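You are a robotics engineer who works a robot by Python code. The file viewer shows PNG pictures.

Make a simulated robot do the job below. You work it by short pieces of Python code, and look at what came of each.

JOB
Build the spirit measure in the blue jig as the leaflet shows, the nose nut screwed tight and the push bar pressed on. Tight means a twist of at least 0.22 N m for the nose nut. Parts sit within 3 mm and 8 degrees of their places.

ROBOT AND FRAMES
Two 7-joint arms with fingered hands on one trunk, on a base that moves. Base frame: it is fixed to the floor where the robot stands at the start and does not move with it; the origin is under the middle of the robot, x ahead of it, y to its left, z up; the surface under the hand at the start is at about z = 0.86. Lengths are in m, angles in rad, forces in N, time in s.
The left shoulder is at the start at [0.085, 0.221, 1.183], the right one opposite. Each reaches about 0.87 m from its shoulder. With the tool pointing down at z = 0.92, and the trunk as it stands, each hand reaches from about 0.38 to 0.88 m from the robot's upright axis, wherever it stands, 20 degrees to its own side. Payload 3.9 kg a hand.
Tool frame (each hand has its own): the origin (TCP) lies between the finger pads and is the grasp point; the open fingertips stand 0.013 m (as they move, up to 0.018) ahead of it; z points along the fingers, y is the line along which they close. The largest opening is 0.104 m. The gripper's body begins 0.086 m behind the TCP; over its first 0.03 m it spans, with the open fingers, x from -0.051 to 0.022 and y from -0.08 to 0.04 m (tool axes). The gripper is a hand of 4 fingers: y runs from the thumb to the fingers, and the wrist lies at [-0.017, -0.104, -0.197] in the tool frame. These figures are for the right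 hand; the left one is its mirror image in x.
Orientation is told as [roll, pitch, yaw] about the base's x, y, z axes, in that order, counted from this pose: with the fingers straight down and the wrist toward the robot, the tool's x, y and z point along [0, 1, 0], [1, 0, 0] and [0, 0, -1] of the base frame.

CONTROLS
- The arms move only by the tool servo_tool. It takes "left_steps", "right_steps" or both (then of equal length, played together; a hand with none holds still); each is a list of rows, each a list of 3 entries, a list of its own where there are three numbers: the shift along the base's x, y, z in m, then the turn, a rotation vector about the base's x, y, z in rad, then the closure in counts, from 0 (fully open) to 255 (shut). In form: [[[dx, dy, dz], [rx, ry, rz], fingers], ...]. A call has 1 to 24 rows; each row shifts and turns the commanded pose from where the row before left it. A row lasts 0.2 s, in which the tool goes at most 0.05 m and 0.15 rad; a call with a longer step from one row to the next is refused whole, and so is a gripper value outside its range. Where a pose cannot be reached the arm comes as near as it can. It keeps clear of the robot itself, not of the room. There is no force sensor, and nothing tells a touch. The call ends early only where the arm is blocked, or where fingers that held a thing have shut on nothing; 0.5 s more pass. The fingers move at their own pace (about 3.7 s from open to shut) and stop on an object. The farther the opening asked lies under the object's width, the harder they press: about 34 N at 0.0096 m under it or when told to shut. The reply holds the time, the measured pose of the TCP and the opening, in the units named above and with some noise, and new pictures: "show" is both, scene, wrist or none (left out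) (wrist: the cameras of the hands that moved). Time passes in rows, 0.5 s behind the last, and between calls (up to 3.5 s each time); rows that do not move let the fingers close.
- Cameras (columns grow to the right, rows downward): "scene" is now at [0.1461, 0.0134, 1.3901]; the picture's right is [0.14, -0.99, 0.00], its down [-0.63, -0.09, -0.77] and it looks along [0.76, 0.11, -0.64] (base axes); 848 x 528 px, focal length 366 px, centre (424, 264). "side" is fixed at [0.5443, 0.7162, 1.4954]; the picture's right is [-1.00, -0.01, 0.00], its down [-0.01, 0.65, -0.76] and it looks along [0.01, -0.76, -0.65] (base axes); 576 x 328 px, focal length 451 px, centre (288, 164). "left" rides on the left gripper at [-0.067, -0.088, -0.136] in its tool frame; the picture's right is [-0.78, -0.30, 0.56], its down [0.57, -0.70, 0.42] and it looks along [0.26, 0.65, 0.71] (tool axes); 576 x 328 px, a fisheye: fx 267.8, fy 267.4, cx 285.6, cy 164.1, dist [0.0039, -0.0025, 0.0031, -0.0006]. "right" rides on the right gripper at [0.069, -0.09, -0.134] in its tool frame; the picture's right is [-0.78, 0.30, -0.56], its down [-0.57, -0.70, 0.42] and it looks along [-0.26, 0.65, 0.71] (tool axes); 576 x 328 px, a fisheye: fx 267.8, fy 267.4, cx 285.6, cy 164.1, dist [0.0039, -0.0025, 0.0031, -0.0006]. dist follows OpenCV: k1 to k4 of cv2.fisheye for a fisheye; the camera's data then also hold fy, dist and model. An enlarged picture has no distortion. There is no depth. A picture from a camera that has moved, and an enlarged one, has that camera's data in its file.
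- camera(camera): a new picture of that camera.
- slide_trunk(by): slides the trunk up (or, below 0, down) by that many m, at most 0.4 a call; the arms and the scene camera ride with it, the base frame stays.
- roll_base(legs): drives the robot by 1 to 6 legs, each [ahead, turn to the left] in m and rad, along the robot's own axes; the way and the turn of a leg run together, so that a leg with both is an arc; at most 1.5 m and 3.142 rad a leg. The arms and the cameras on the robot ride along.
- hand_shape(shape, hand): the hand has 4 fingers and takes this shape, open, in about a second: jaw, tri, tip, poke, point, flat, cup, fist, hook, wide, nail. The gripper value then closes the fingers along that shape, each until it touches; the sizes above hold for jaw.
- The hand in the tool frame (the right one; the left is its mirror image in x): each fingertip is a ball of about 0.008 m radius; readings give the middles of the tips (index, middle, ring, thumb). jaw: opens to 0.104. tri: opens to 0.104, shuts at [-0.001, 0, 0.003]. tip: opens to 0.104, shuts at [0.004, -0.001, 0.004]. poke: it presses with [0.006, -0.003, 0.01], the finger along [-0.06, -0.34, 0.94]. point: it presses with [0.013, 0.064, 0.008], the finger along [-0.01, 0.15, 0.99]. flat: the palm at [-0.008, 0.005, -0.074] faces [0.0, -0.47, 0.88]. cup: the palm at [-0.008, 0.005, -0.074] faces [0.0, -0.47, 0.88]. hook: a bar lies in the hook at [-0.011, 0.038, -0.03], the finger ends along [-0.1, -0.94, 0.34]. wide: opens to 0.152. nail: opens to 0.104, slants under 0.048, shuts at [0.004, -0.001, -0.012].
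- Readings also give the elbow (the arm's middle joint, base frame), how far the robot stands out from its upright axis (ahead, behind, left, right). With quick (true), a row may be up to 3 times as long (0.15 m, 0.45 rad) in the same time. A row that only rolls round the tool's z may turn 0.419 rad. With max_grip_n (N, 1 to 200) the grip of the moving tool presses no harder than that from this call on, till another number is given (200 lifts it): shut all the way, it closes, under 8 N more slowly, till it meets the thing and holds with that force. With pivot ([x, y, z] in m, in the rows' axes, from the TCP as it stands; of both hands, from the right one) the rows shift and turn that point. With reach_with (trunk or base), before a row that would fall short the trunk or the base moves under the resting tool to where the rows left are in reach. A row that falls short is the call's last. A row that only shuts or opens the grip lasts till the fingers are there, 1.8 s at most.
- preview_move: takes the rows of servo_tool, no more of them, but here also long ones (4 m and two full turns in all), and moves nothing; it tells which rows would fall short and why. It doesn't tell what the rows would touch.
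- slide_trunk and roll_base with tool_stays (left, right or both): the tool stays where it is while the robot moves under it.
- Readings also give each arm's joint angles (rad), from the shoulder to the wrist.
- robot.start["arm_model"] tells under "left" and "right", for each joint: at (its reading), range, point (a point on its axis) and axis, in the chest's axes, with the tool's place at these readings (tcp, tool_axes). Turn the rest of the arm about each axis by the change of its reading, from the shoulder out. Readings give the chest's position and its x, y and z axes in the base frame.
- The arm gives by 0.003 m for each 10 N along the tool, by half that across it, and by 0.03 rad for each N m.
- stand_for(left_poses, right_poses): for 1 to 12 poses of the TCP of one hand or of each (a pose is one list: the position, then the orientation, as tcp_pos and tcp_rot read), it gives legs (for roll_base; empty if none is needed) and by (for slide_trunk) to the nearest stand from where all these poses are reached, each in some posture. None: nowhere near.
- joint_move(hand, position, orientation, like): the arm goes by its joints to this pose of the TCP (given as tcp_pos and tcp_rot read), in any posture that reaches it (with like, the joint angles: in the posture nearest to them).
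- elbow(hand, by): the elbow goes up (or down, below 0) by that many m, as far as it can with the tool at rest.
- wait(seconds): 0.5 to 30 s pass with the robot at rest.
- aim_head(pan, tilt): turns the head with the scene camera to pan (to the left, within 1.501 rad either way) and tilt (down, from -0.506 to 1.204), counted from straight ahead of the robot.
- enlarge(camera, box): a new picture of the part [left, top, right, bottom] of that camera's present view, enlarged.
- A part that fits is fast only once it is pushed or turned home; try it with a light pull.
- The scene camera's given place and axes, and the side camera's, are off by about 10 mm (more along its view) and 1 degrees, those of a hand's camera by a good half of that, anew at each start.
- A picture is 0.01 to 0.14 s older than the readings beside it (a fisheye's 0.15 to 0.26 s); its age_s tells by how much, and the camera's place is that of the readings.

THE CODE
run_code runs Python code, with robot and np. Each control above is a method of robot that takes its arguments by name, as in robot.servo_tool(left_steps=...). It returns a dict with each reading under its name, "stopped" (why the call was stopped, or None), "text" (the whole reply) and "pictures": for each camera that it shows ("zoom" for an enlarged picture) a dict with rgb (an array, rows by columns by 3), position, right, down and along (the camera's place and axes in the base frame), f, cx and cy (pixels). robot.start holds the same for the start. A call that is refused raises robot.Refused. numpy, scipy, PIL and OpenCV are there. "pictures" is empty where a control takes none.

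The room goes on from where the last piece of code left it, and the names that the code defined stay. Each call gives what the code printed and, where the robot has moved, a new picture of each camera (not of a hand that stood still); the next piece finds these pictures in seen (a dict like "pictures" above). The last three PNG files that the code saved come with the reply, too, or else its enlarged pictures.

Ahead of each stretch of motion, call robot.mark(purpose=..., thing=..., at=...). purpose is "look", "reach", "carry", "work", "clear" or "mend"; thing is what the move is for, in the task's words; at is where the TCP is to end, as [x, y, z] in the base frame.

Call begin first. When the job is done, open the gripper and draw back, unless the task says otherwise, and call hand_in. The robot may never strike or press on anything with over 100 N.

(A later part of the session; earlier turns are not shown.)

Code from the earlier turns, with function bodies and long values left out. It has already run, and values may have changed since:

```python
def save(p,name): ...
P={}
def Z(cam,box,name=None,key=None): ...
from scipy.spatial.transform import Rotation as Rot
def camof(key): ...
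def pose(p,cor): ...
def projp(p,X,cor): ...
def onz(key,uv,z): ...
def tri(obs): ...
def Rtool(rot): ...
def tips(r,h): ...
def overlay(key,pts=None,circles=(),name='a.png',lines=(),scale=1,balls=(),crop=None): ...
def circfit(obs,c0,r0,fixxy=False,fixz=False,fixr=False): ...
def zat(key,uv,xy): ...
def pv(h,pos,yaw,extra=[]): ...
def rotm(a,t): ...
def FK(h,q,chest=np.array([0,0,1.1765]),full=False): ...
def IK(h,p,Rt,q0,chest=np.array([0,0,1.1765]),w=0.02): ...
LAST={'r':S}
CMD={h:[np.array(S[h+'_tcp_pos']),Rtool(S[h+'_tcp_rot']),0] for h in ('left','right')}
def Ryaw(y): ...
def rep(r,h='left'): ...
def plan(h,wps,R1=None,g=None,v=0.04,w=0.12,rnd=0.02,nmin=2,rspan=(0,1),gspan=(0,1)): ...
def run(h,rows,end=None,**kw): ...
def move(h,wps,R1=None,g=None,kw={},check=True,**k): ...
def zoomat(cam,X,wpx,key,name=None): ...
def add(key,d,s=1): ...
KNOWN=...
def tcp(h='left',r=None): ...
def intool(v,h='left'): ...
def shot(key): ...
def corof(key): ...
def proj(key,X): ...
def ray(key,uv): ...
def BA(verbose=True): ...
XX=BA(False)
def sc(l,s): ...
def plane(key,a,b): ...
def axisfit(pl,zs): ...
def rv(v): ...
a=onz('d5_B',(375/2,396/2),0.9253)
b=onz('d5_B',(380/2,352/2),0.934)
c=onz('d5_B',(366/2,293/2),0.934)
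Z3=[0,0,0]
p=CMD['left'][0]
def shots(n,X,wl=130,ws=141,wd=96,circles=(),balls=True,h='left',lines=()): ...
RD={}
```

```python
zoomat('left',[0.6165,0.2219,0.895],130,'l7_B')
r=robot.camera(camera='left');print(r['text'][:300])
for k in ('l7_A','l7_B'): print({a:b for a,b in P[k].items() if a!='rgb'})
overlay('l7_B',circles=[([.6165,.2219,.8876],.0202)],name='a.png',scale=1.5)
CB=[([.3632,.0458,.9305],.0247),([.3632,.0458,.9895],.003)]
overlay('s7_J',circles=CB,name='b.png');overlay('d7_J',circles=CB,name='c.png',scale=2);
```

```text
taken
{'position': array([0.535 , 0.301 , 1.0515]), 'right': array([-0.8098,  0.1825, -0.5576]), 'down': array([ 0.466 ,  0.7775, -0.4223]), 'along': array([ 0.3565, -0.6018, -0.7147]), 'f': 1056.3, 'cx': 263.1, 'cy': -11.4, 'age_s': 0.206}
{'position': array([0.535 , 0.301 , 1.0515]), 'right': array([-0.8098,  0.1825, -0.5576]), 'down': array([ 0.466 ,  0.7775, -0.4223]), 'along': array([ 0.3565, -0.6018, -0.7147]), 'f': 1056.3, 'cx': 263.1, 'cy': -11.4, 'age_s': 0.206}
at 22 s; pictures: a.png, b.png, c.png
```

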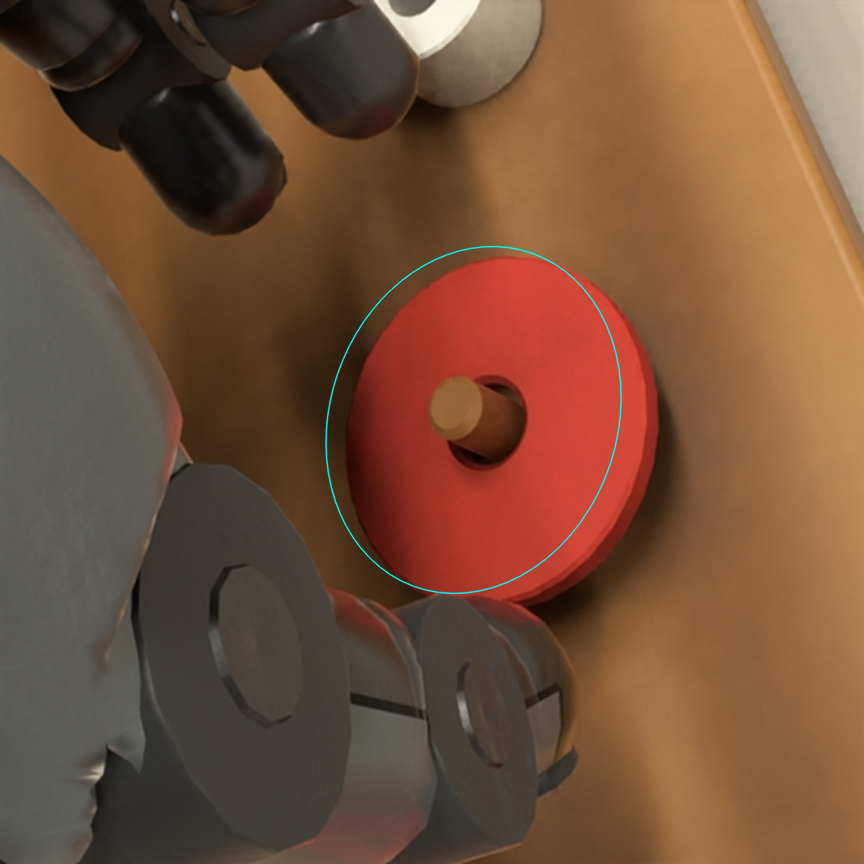

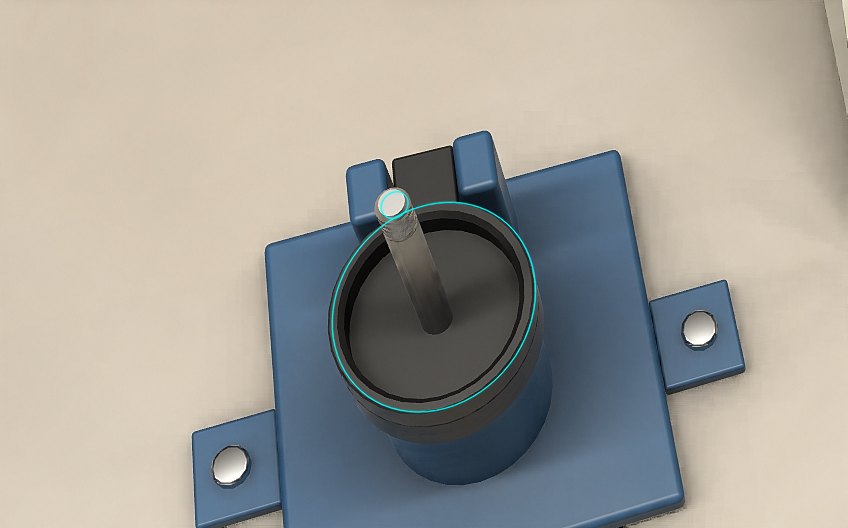

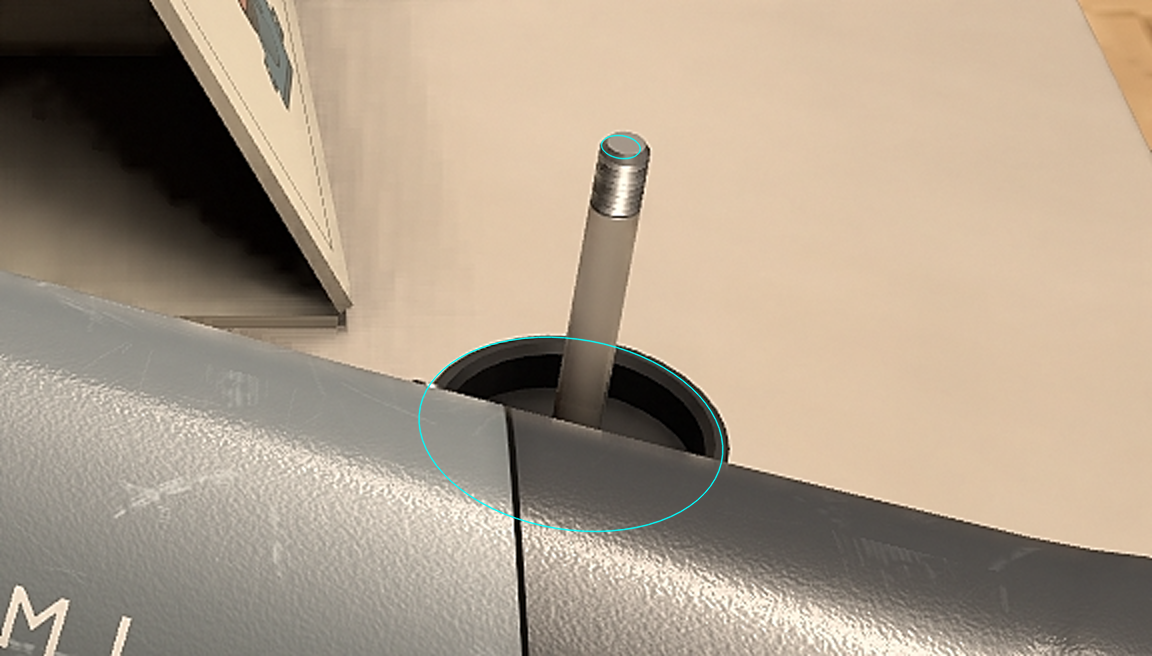

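```python
r=robot.wait(seconds=0.5);rep(r)
shots(8,[0.6165,0.2219,0.895],wl=200,circles=[([.6165,.2219,.8876],.0202),(XX['white'],.012),(XX['peg2'],.003)])
```

```text
t 22.4 stopped None | pos [0.6156, 0.2221, 0.9141] rot [0.002, 0.002, -1.426] w 0.0531 | cmd [0.6165 0.2219 0.915 ] [ 0.     0.    -1.431] 124
  tips [[-0.01, 0.034, 0.0034], [0.0108, 0.0337, 0.0043], [0.0294, -0.0068, -0.0537], [0.0, -0.0351, 0.0032]] q [0.681, 0.745, -0.567, 1.29, 1.527, -1.292, -1.117] chest [-0.0003, -0.0004, 1.2968]
at 22 s; pictures: scene, side, a.png, b.png, c.png
```

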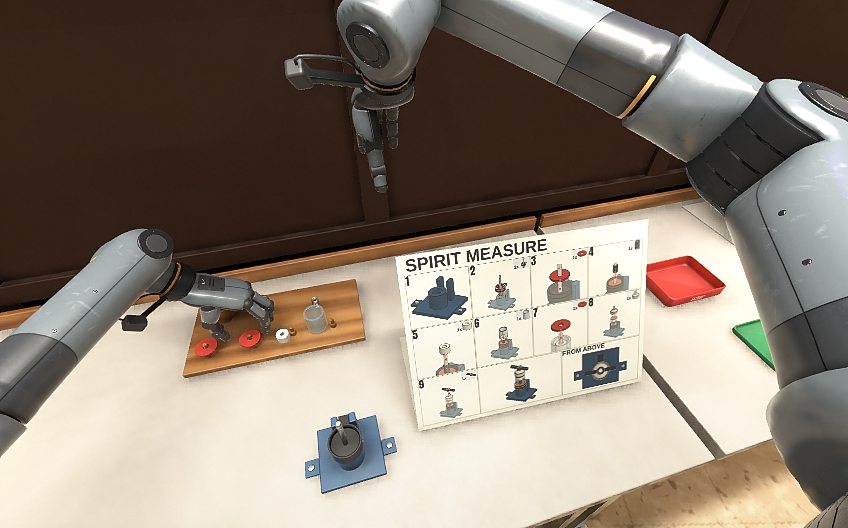

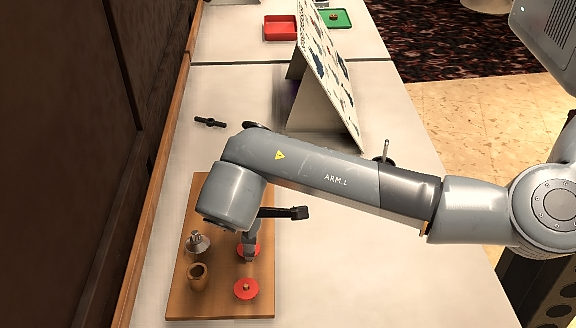

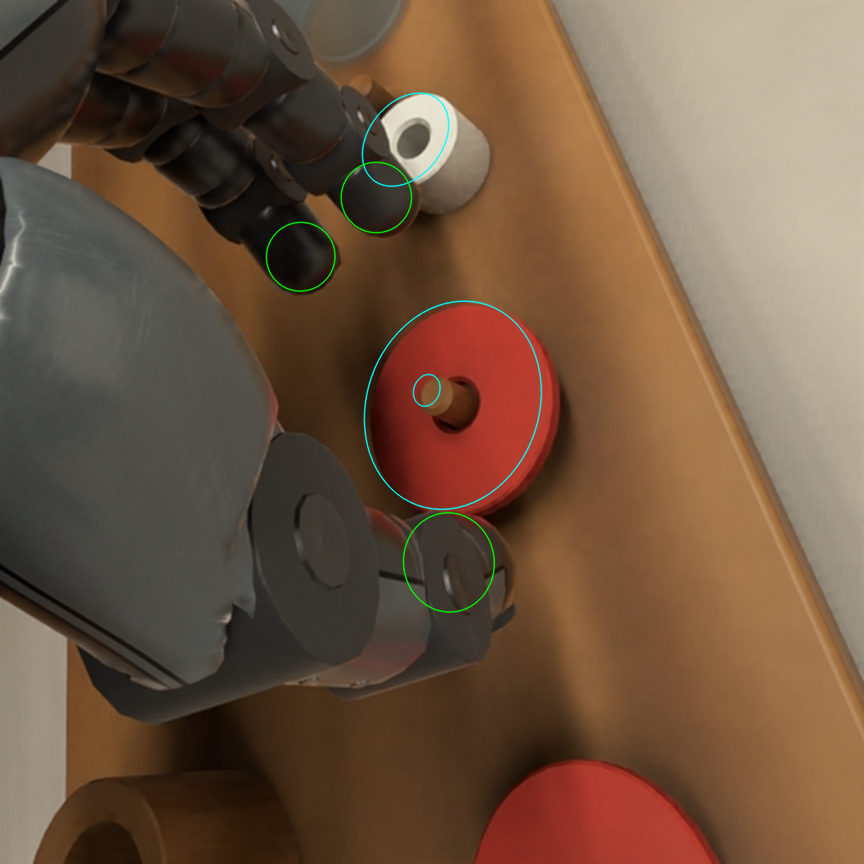

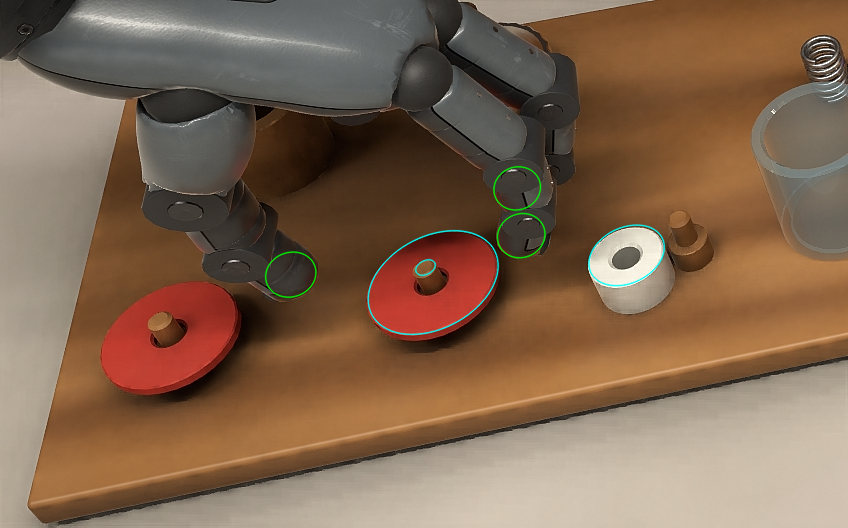

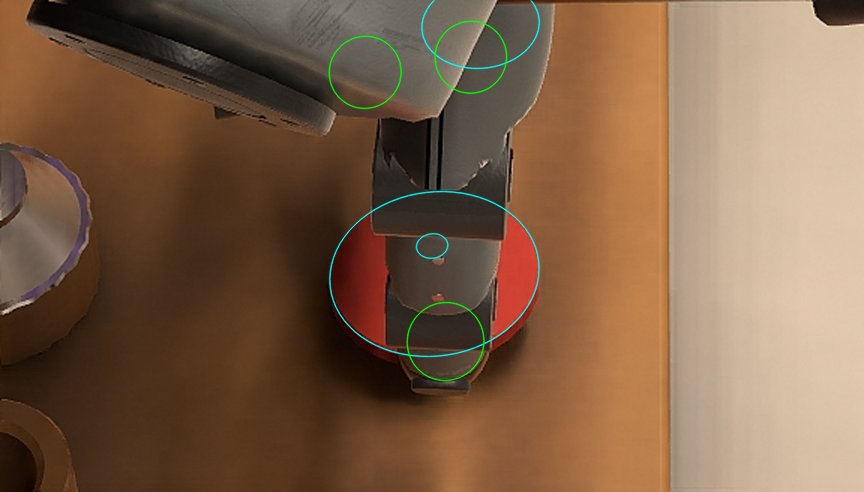

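```python
add('l8_A',{'peg2':(436,396),'white':(412,140)},1.5)
add('s8_A',{'peg2':(425,268),'white':(626,256),'peg1':(161,320),'peg3':(679,217),'spring':(820,48)})
add('s7_J',{'rodJ':(393.5,204),'bolt1':(230.5,465),'bolt2':(700,328)});add('d7_J',{'rodJ':(624.5,145)},2)
add('s4_B',{'nut':(237,168),'peg2':(203,424),'white':(404,412),'peg3':(457,373),'peg4':(701,325),'glass':(592,286),'spring':(599,204)})
T=tips(RD[8],'left')
KNOWN+=[(T[0],'s8_A',(521,233),0.001),(T[3],'s8_A',(291,273),0.001)]
T=tips(RD[7],'left')
KNOWN+=[(T[0],'l7_A',(354/1.5,76/1.5),0.0007),(T[1],'l7_A',(221/1.5,175/1.5),0.0007)]
XX=BA(False)
def move(h,wps,R1=None,g=None,kw={},check=True,rest=0,tail=[],**k):
    rows,end=plan(h,wps,R1,g,**k)
    if check:
        t=robot.preview_move(**{h+'_steps':rows[:24]})['text']
        if not t.startswith('every row'): raise RuntimeError(t)
    rows+=[[Z3,Z3,end[2]]]*rest
    for gg in tail: rows.append([Z3,Z3,gg]);end[2]=gg
    return run(h,rows,end,**kw)
robot.mark(purpose='reach',thing='first red seal',at=[0.6165,0.222,0.889])
r=move('left',[[0.6163,0.2217,0.8900]],v=0.01,rest=1,tail=[255],kw=dict(max_grip_n=7))
shots(9,[0.6165,0.2219,0.89],circles=[([.6165,.2219,.8876],.0202)])
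```

```text
scene [ 0.0062  0.0078  0.004   0.009  -0.005  -0.0006]
side [-0.     -0.0034 -0.0099  0.005   0.0022  0.0006]
left [ 0.0006 -0.0029  0.0067  0.0116  0.0071 -0.0076]
right [ 0.0113 -0.0004 -0.0041 -0.0062 -0.0084 -0.0008]
l0 [-0.0001  0.0002 -0.0002 -0.0007  0.0014 -0.0016]
l2 [ 0.0004  0.0003 -0.0002 -0.0001  0.0006 -0.001 ]
l4 [-0.0004 -0.0001  0.0002  0.0008 -0.0015  0.0012]
l7 [-0.  0. -0. -0. -0.  0.]
l8 [-0.0005 -0.0002  0.0002  0.0006 -0.0019  0.0002]
r0 [ 0.0002 -0.     -0.0001 -0.0011 -0.0014 -0.0001]
s0 [-0.0004 -0.0001  0.0004  0.0001 -0.0002  0.0004]
s1 [ 0.0001  0.0002 -0.0003 -0.0004 -0.0002 -0.0001]
s2 [ 0.0001  0.0001  0.0001 -0.0001  0.0001 -0.0001]
s4 [ 0.0001 -0.0001  0.0001  0.0001  0.     -0.0002]
s7 [ 0.     -0.     -0.      0.0003  0.0001  0.0001]
s8 [ 0.0002 -0.     -0.0002  0.      0.0001 -0.0001]
rod [0.6921 0.2844 0.9876] 
nut [0.7057 0.2133 0.9198] 
peg1 [0.6134 0.3021 0.8953] 
peg2 [0.6161 0.222  0.8954] 
white [0.611  0.1598 0.8902] 
peg3 [0.6188 0.1419 0.8957] 
peg4 [0.6217 0.0619 0.8953] 
glass [0.6265 0.093  0.9195] 
spring [0.6829 0.0953 0.8967] 
jig [0.3626 0.0458 0.9108] 
bolt1 [0.3589 0.1078 0.8687] 
post1 [0.3983 0.0615 0.9233] 
post2 [0.3997 0.0338 0.9235] 
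bar [ 0.7405 -0.1869  0.8724] 
bolt2 [ 0.3662 -0.0166  0.8683] 
rodJ [0.3626 0.0458 0.9905] 
t 25.0 stopped None | pos [0.6151, 0.2229, 0.888] rot [0.002, 0.004, -1.426] w 0.0332 | cmd [0.6163 0.2217 0.89  ] [ 0.     0.    -1.431] 255
  tips [[-0.0095, 0.0231, 0.0044], [0.0112, 0.0243, 0.0038], [0.0301, -0.0075, -0.0594], [-0.0001, -0.0263, 0.0034]] q [0.674, 0.709, -0.581, 1.223, 1.515, -1.264, -1.171] chest [-0.0002, -0.0008, 1.2968]
at 25 s; pictures: scene, left, side, a.png, b.png, c.png
```

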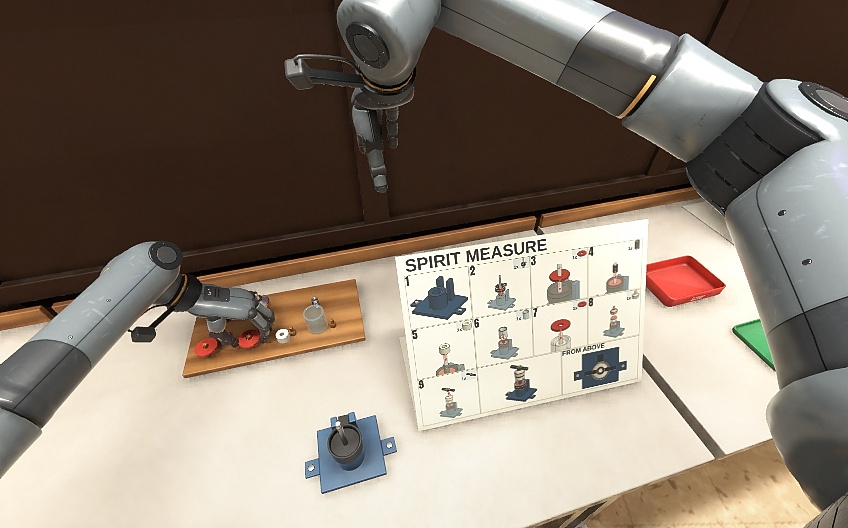

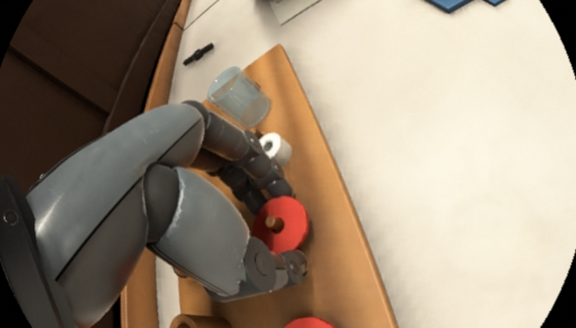

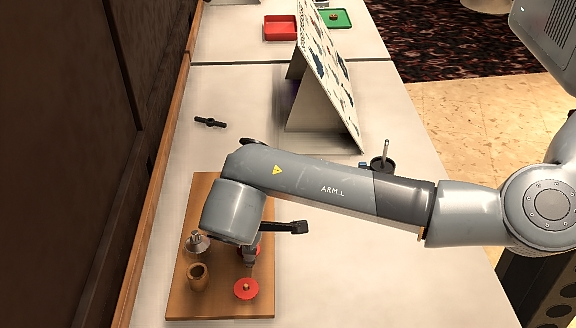

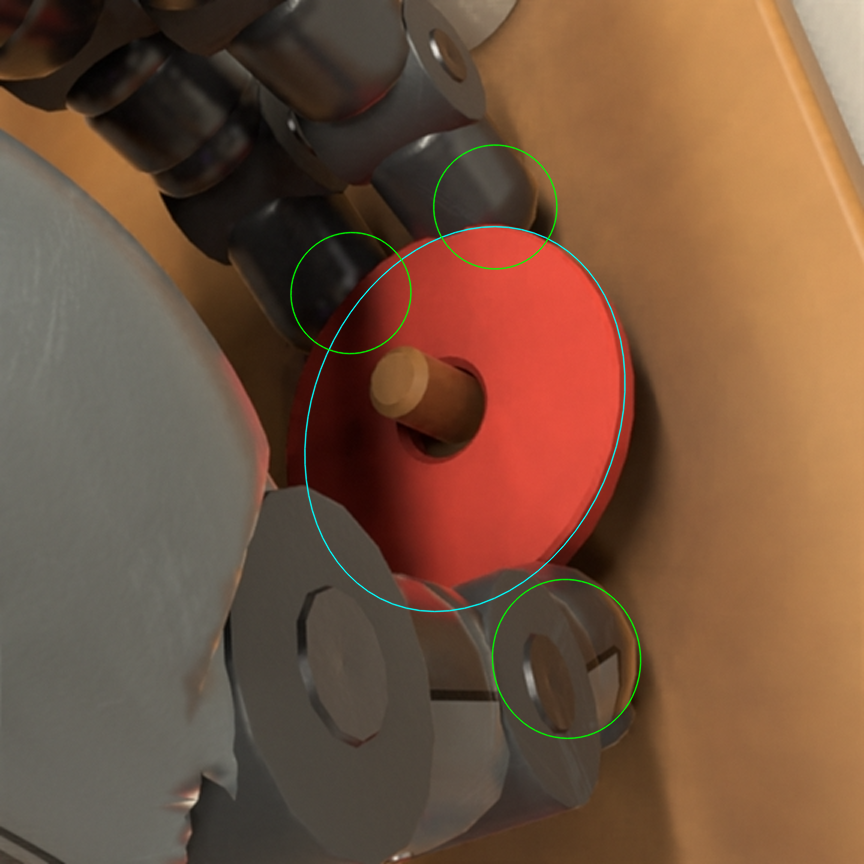

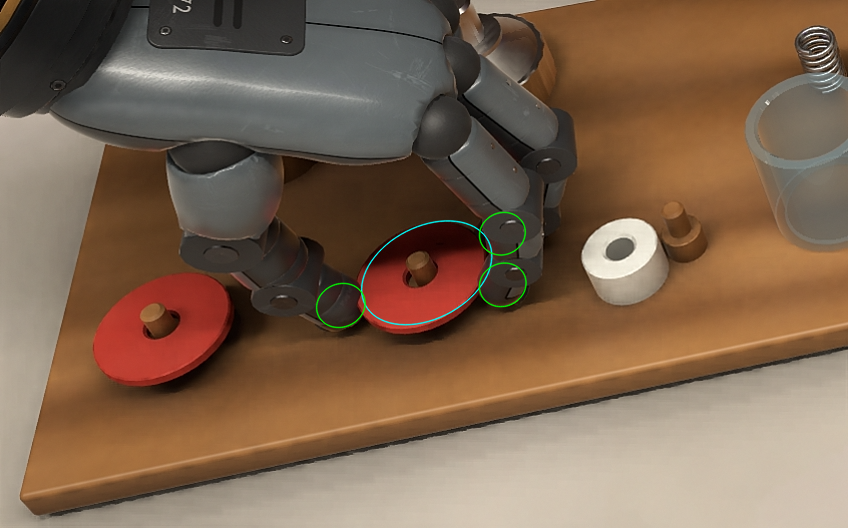

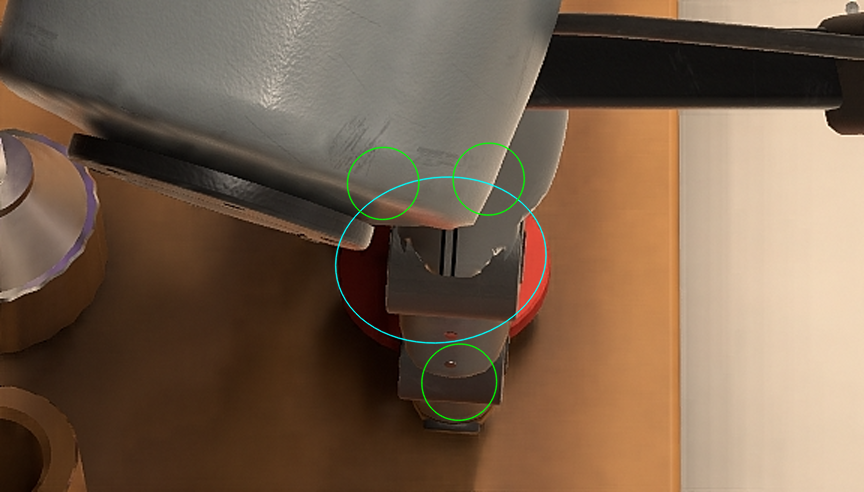

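```python
ROD=XX['rodJ'].copy()
robot.mark(purpose='carry',thing='first red seal',at=[0.3626,0.0452,1.0])
p=CMD['left'][0]
r=move('left',[[p[0],p[1],0.96],[0.45,0.11,1.025],[0.3626,0.0452,1.025],[0.3626,0.0452,1.001]],rnd=0.04,rest=1,v=0.035)
SC=lambda: [(intool([.0005,-.001,.001]),.0202),(intool([.0005,-.001,.001]),.0056),(ROD,.003),([ROD[0],ROD[1],.931],.0247)]
shots(10,ROD,circles=SC(),balls=False)
```

```text
t 28.6 stopped None | pos [0.3607, 0.044, 0.9997] rot [0.002, -0.004, -1.435] w 0.0324 | cmd [0.3626 0.0452 1.001 ] [ 0.     0.    -1.431] 255
  tips [[-0.0095, 0.0231, 0.0044], [0.012, 0.0234, 0.0046], [0.0296, -0.0042, -0.0634], [-0.0005, -0.0267, 0.0029]] q [0.309, 0.935, -0.703, 2.489, 1.075, -1.21, -0.206] chest [-0.0004, -0.0005, 1.2963]
at 29 s; pictures: scene, left, side, a.png, b.png, c.png
```

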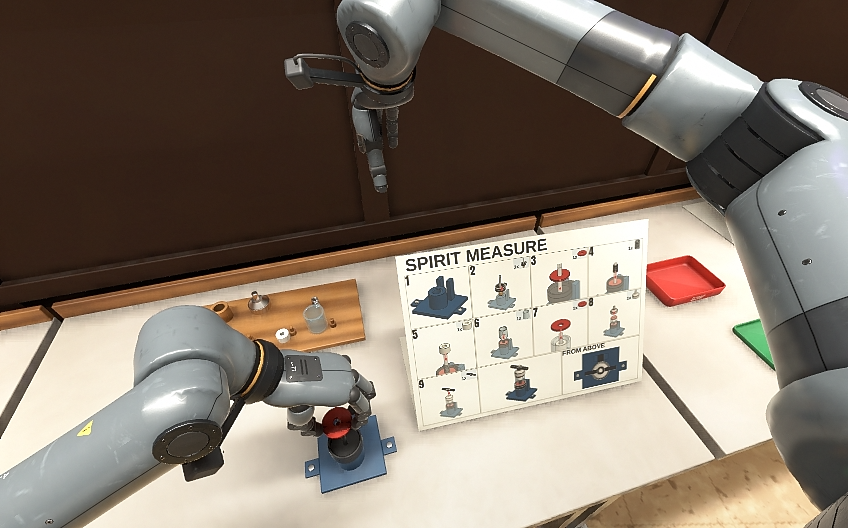

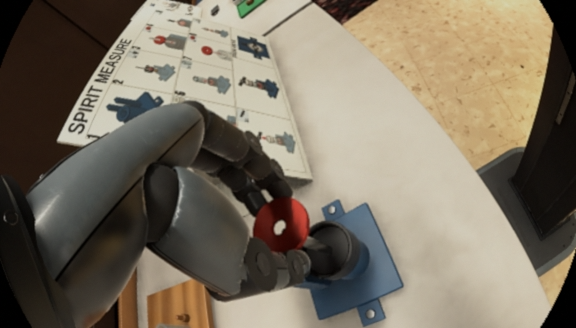

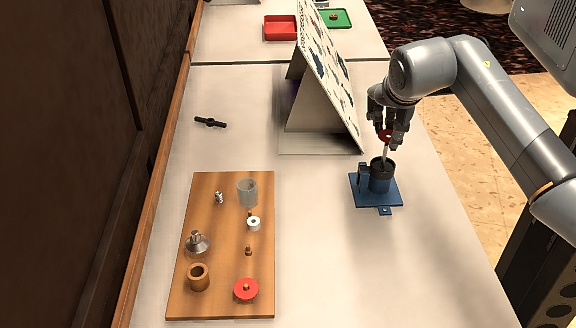

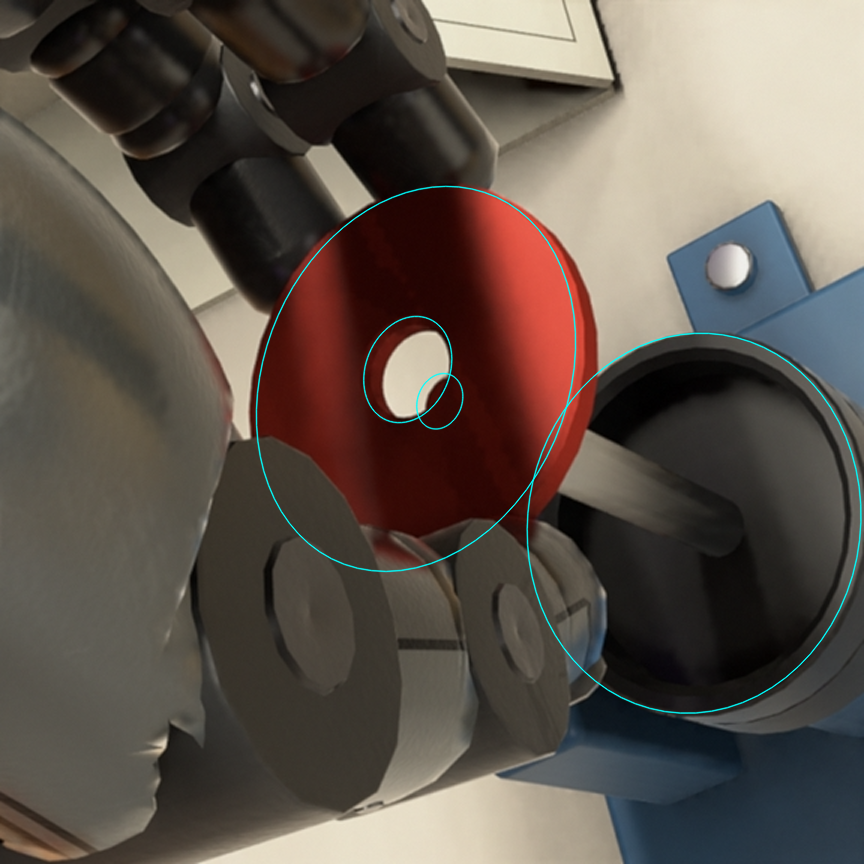

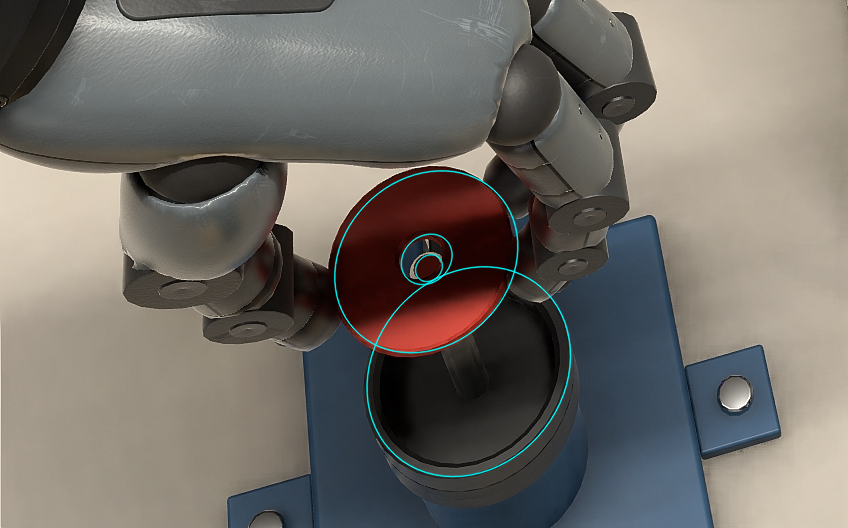

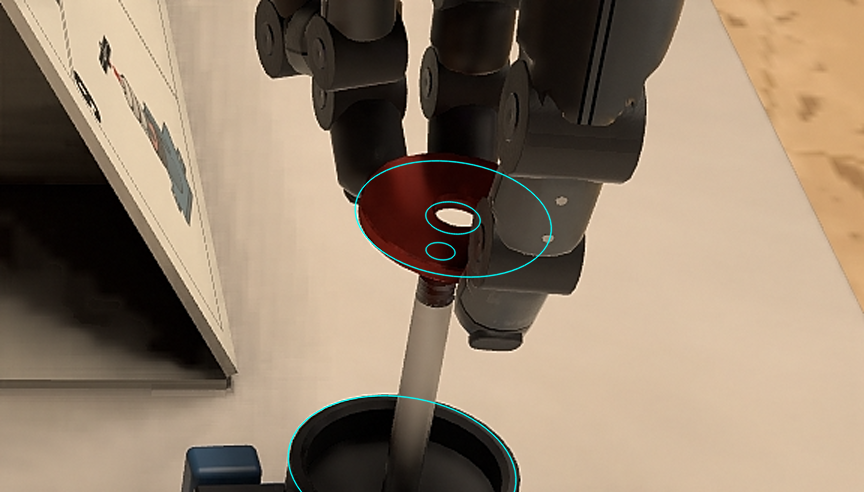

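```python
o={'s10_A':(426,259),'d10_A':(455/1.5,217/1.5),'l10_A':(416/1.5,374/1.5)}
H=tri(o);print(H,ROD,{k:(proj(k,H)-uv).round(1) for k,uv in o.items()},tri({k:o[k] for k in ('s10_A','d10_A')}))
print(proj('s10_A',XX['bolt2']),proj('l10_A',XX['bolt2'])*1.5)
d=ROD-H;d[2]=0
if np.linalg.norm(d)<0.003:
    robot.mark(purpose='carry',thing='first red seal',at=[0.3626,0.0452,0.944])
    p=CMD['left'][0]
    r=move('left',[p+d+[0,0,-0.003],p+d+[0,0,-0.018]],v=0.004,rnd=0.001,rest=1)
    shots(11,ROD,circles=SC(),balls=False)
```

```text
[0.3607 0.0454 0.9987] [0.3626 0.0458 0.9905] {'s10_A': array([-0.8,  2. ]), 'd10_A': array([-0. ,  1.2]), 'l10_A': array([-3.8, -2.4])} [0.3608 0.0452 0.9991]
[736.3646 391.5106] [724.7764 266.2661]
t 30.1 stopped None | pos [0.3638, 0.0455, 0.9825] rot [0.002, -0.004, -1.435] w 0.0326 | cmd [0.3645 0.0456 0.983 ] [ 0.     0.    -1.431] 255
  tips [[-0.0095, 0.0231, 0.0044], [0.012, 0.0234, 0.0046], [0.0296, -0.0042, -0.0634], [0.0002, -0.0268, 0.0035]] q [0.29, 0.929, -0.731, 2.456, 1.047, -1.178, -0.237] chest [-0.0004, -0.0005, 1.2963]
at 30 s; pictures: scene, left, side, a.png, b.png, c.png
```

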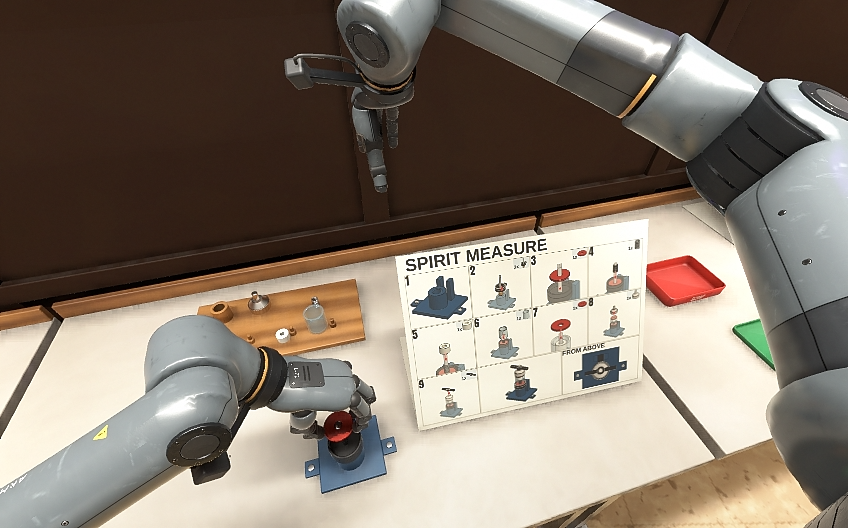

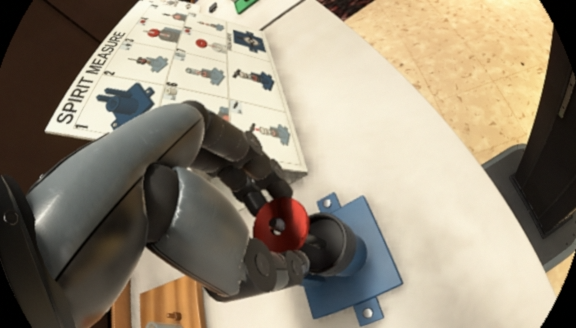

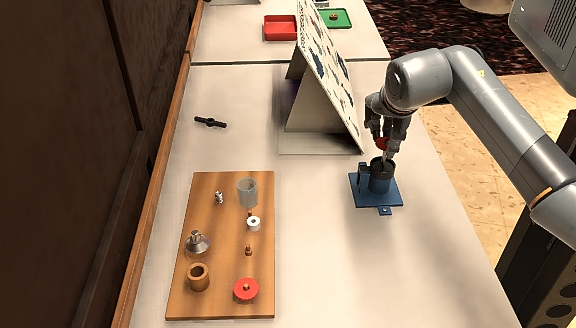

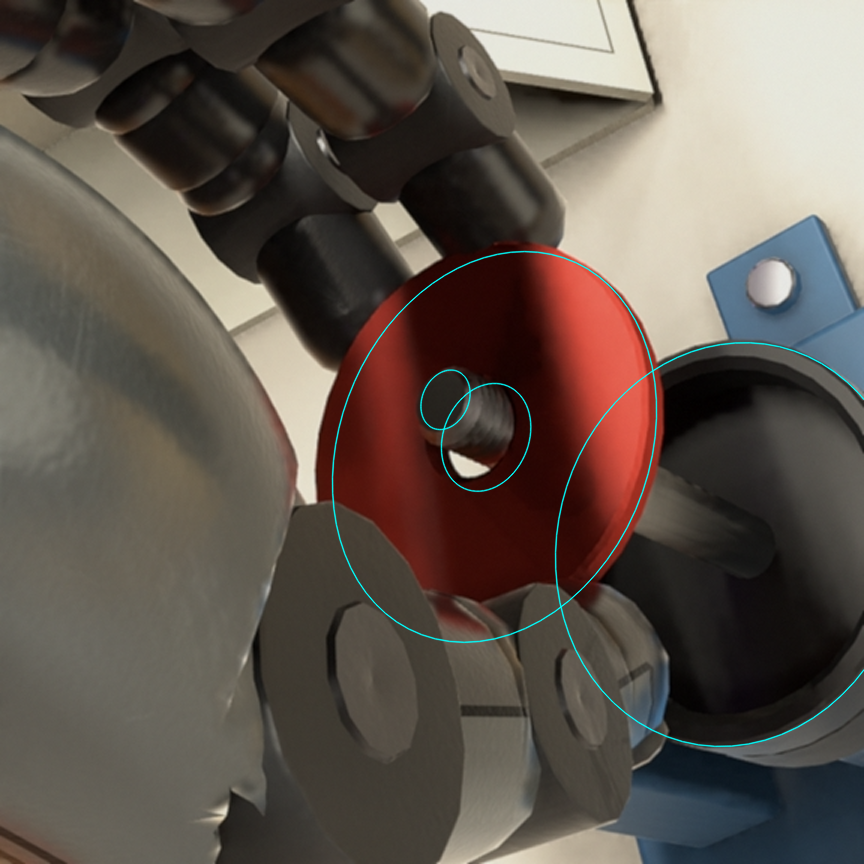

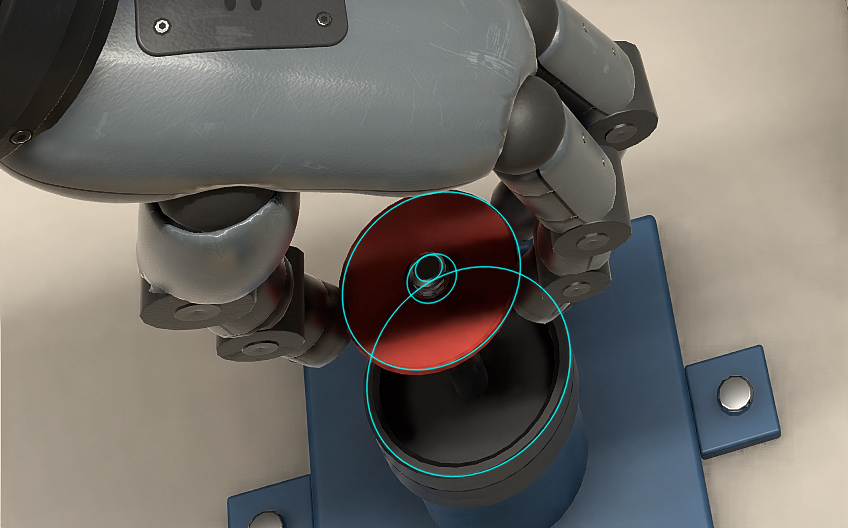

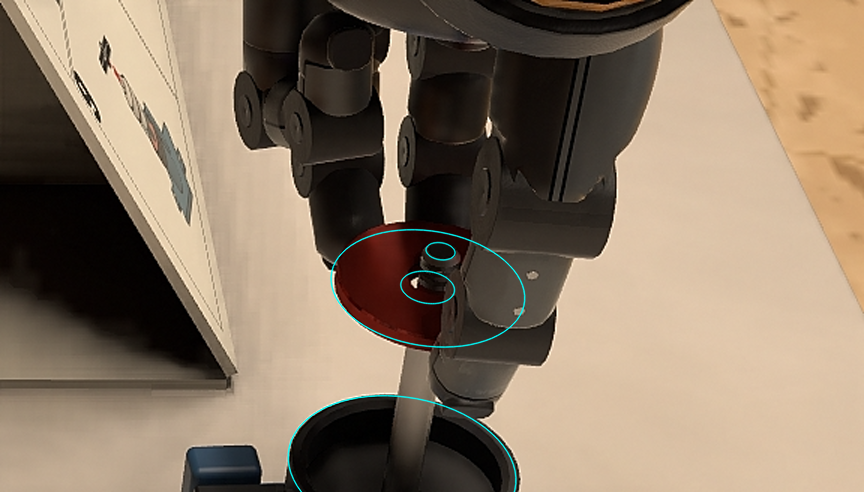

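```python
p=CMD['left'][0]
r=move('left',[[p[0]-0.0008,p[1]-0.0003,0.9455]],v=0.01,rest=1)
shots(12,[ROD[0],ROD[1],0.945],circles=[],balls=True)
```

```text
t 31.6 stopped None | pos [0.3633, 0.0444, 0.9441] rot [0.002, -0.004, -1.435] w 0.0326 | cmd [0.3637 0.0453 0.9455] [ 0.     0.    -1.431] 255
  tips [[-0.0095, 0.0231, 0.0044], [0.012, 0.0234, 0.0046], [0.0296, -0.0042, -0.0634], [0.0002, -0.0268, 0.0035]] q [0.251, 0.906, -0.799, 2.389, 0.974, -1.112, -0.29] chest [-0.0004, -0.0005, 1.2963]
at 32 s; pictures: scene, left, side, a.png, b.png, c.png
```

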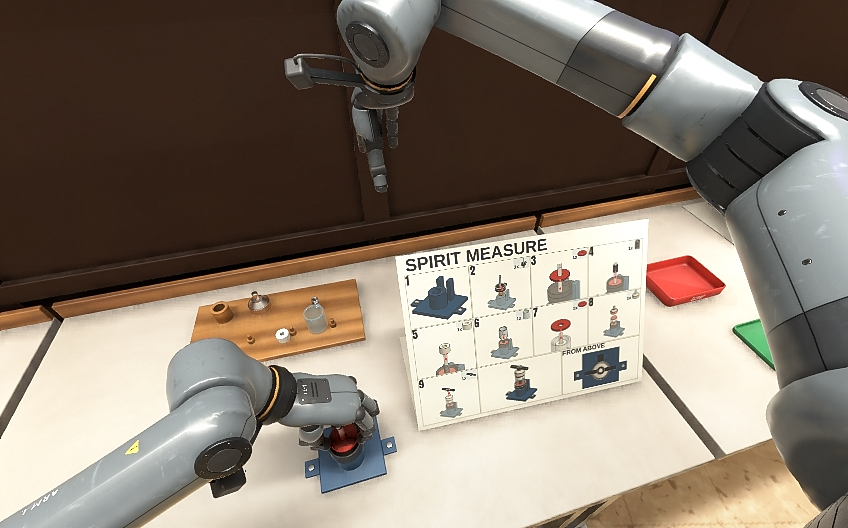

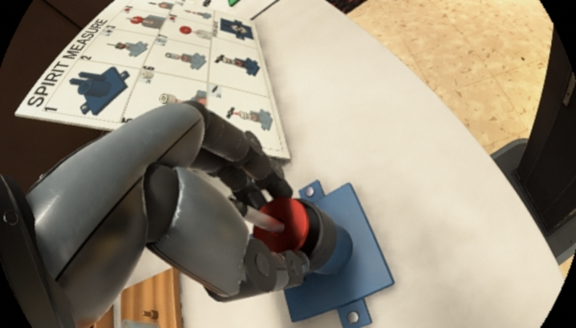

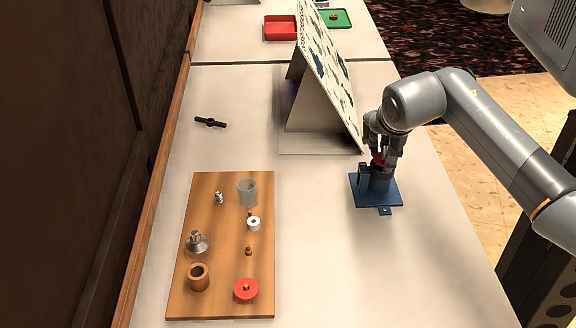

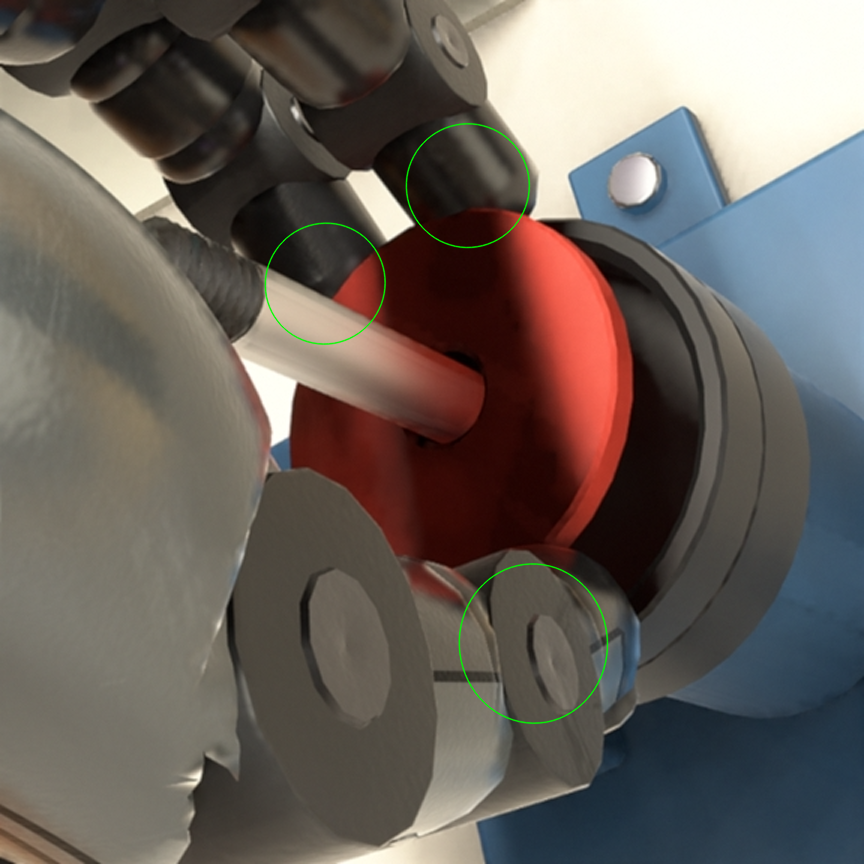

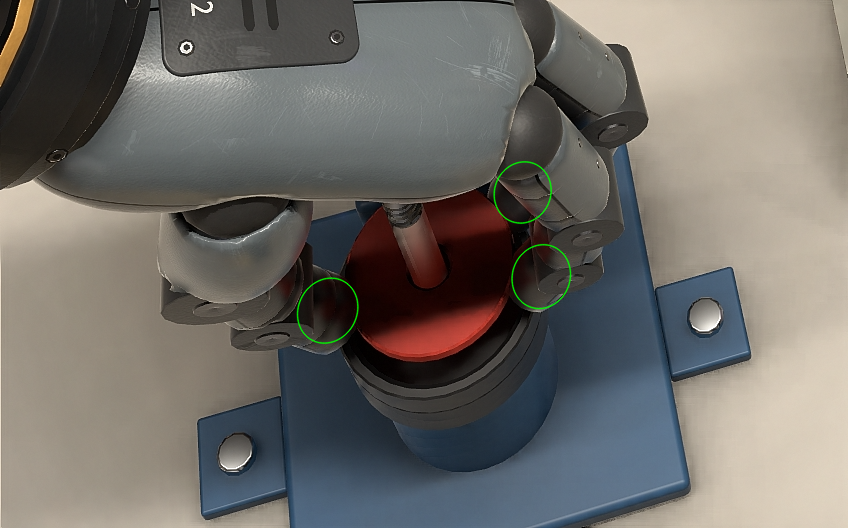

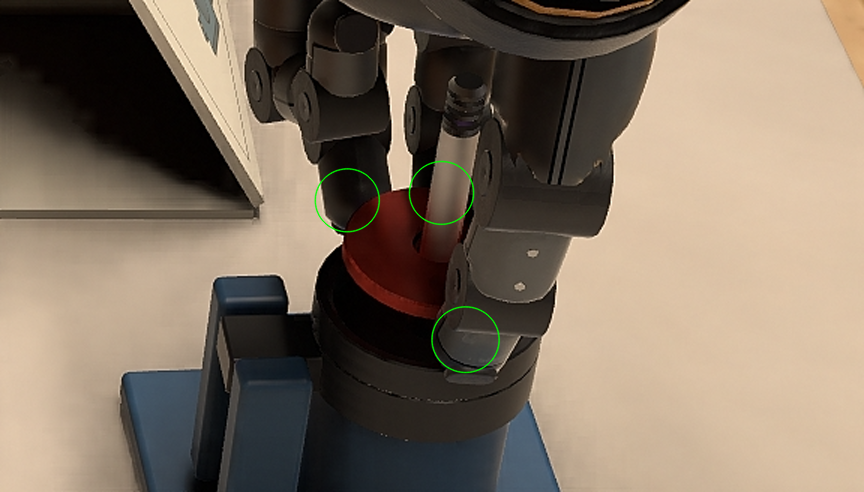

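```python
robot.mark(purpose='clear',thing='first red seal',at=[0.3632,0.0453,0.945])
r=run('left',[[[-0.0005,0,-0.0005],Z3,255],[Z3,Z3,135]])
shots(13,[ROD[0],ROD[1],0.935],circles=[([ROD[0],ROD[1],.9255],.0205)],balls=False)
```

```text
t 33.1 stopped None | pos [0.3628, 0.0441, 0.9442] rot [0.002, -0.004, -1.435] w 0.0486 | cmd [0.3632 0.0453 0.945 ] [ 0.     0.    -1.431] 135
  tips [[-0.0102, 0.0321, 0.0036], [0.0107, 0.0327, 0.0042], [0.03, -0.0069, -0.0554], [0.0002, -0.0342, 0.0028]] q [0.248, 0.908, -0.799, 2.391, 0.972, -1.112, -0.288] chest [-0.0004, -0.0005, 1.2963]
at 33 s; pictures: scene, left, side, a.png, b.png, c.png
```

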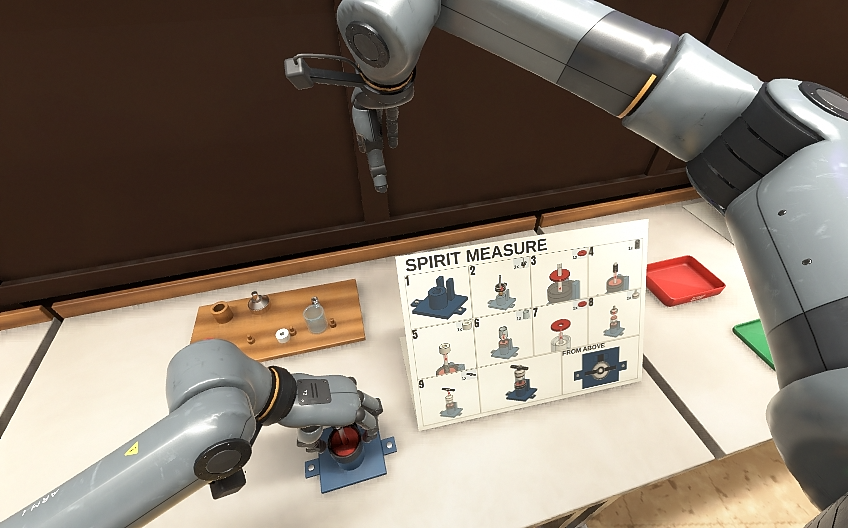

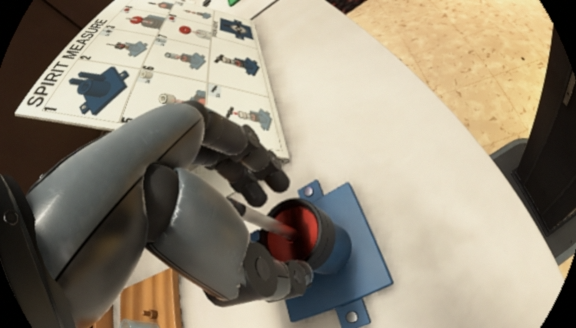

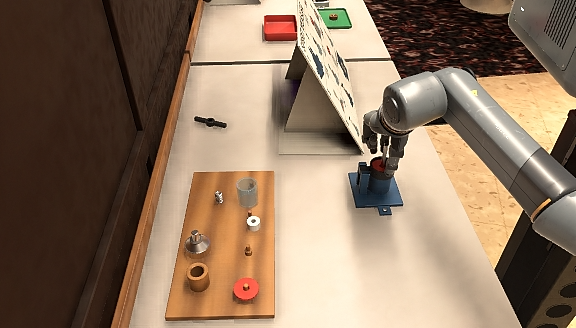

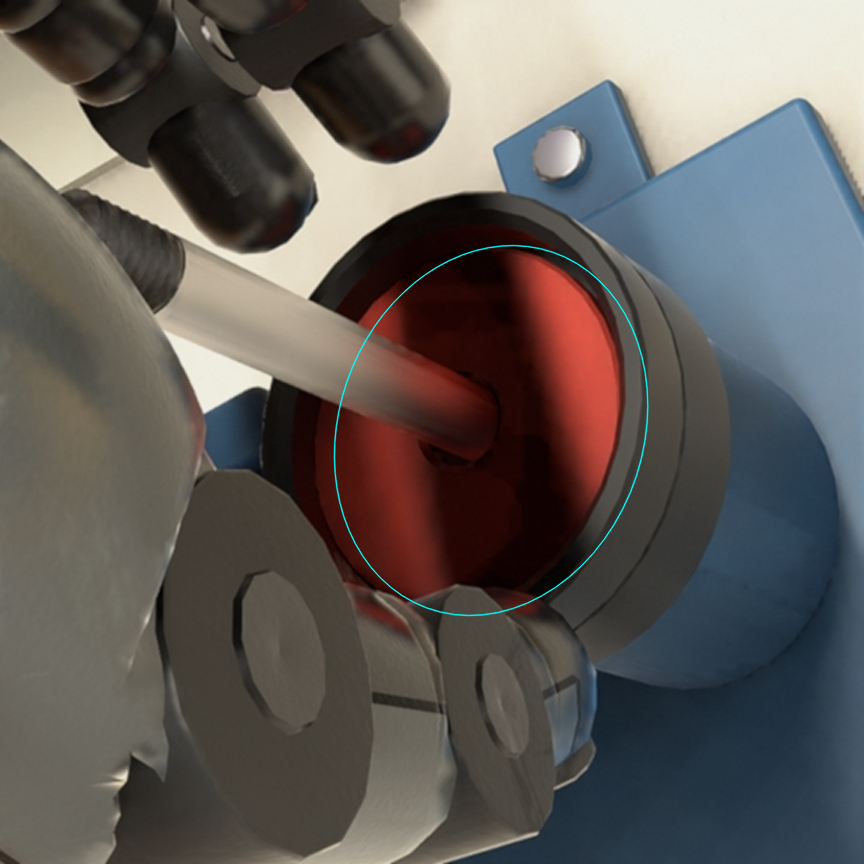

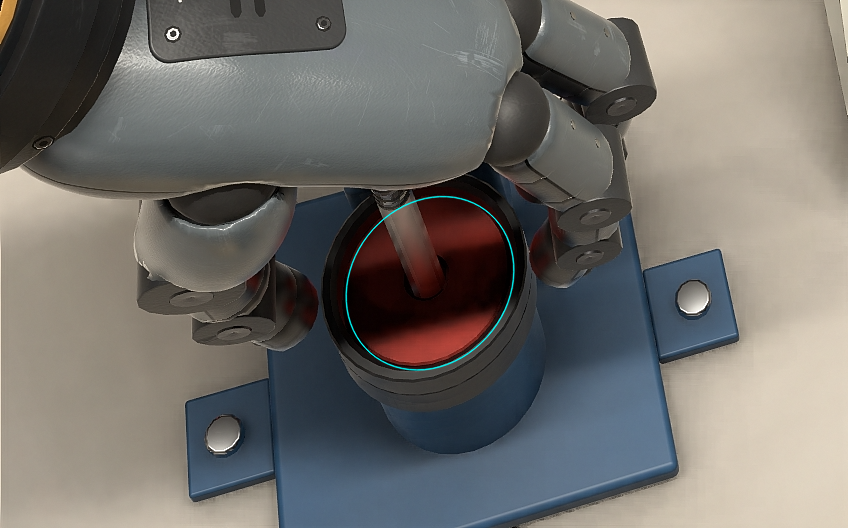

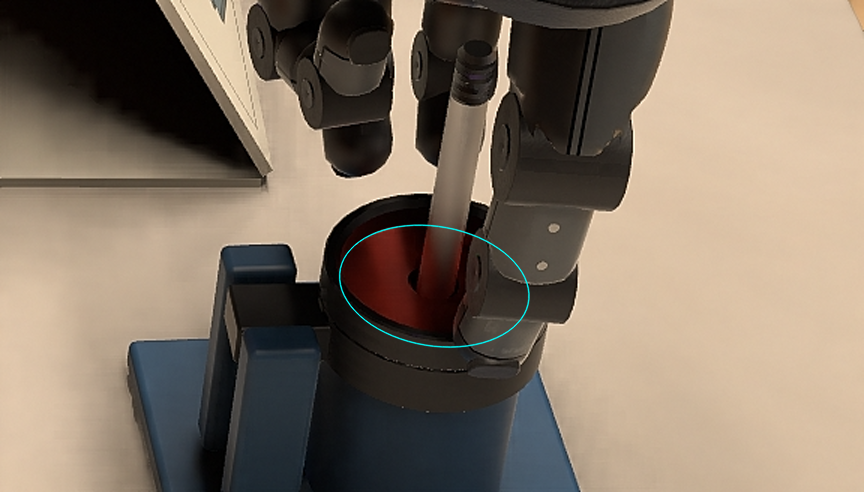

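```python
SPR=XX['spring'].copy();Rs=Ryaw(-68)
tgt=SPR-Rs@[0.0012,0.0012,0]
robot.mark(purpose='reach',thing='spring',at=[tgt[0],tgt[1],0.893])
p=CMD['left'][0]
r=move('left',[[p[0],p[1],1.015],[tgt[0],tgt[1],0.985],[tgt[0],tgt[1],0.916]],Rs,192,rnd=0.04,gspan=(0.35,0.8),rspan=(0.2,0.8),rest=2)
shots(14,SPR,circles=[(SPR,.0068),([SPR[0],SPR[1],.874],.0068)])
zoomat('scene',[0.364,0.044,0.95],141,'s14_J');zoomat('side',[0.364,0.044,0.95],96,'d14_J');
```

```text
t 36.4 stopped None | pos [0.6797, 0.096, 0.9146] rot [-0.002, 0.002, -1.186] w 0.0274 | cmd [0.6813 0.096  0.916 ] [ 0.     0.    -1.187] 192
  tips [[-0.009, 0.0214, 0.0032], [0.0116, 0.021, 0.0045], [0.0301, -0.0067, -0.0532], [0.0004, -0.0222, 0.0031]] q [0.874, 0.478, -0.702, 1.08, 1.325, -1.08, -0.77] chest [-0.0002, -0.0005, 1.2965]
at 36 s; pictures: scene, left, side, a.png, b.png, c.png
```

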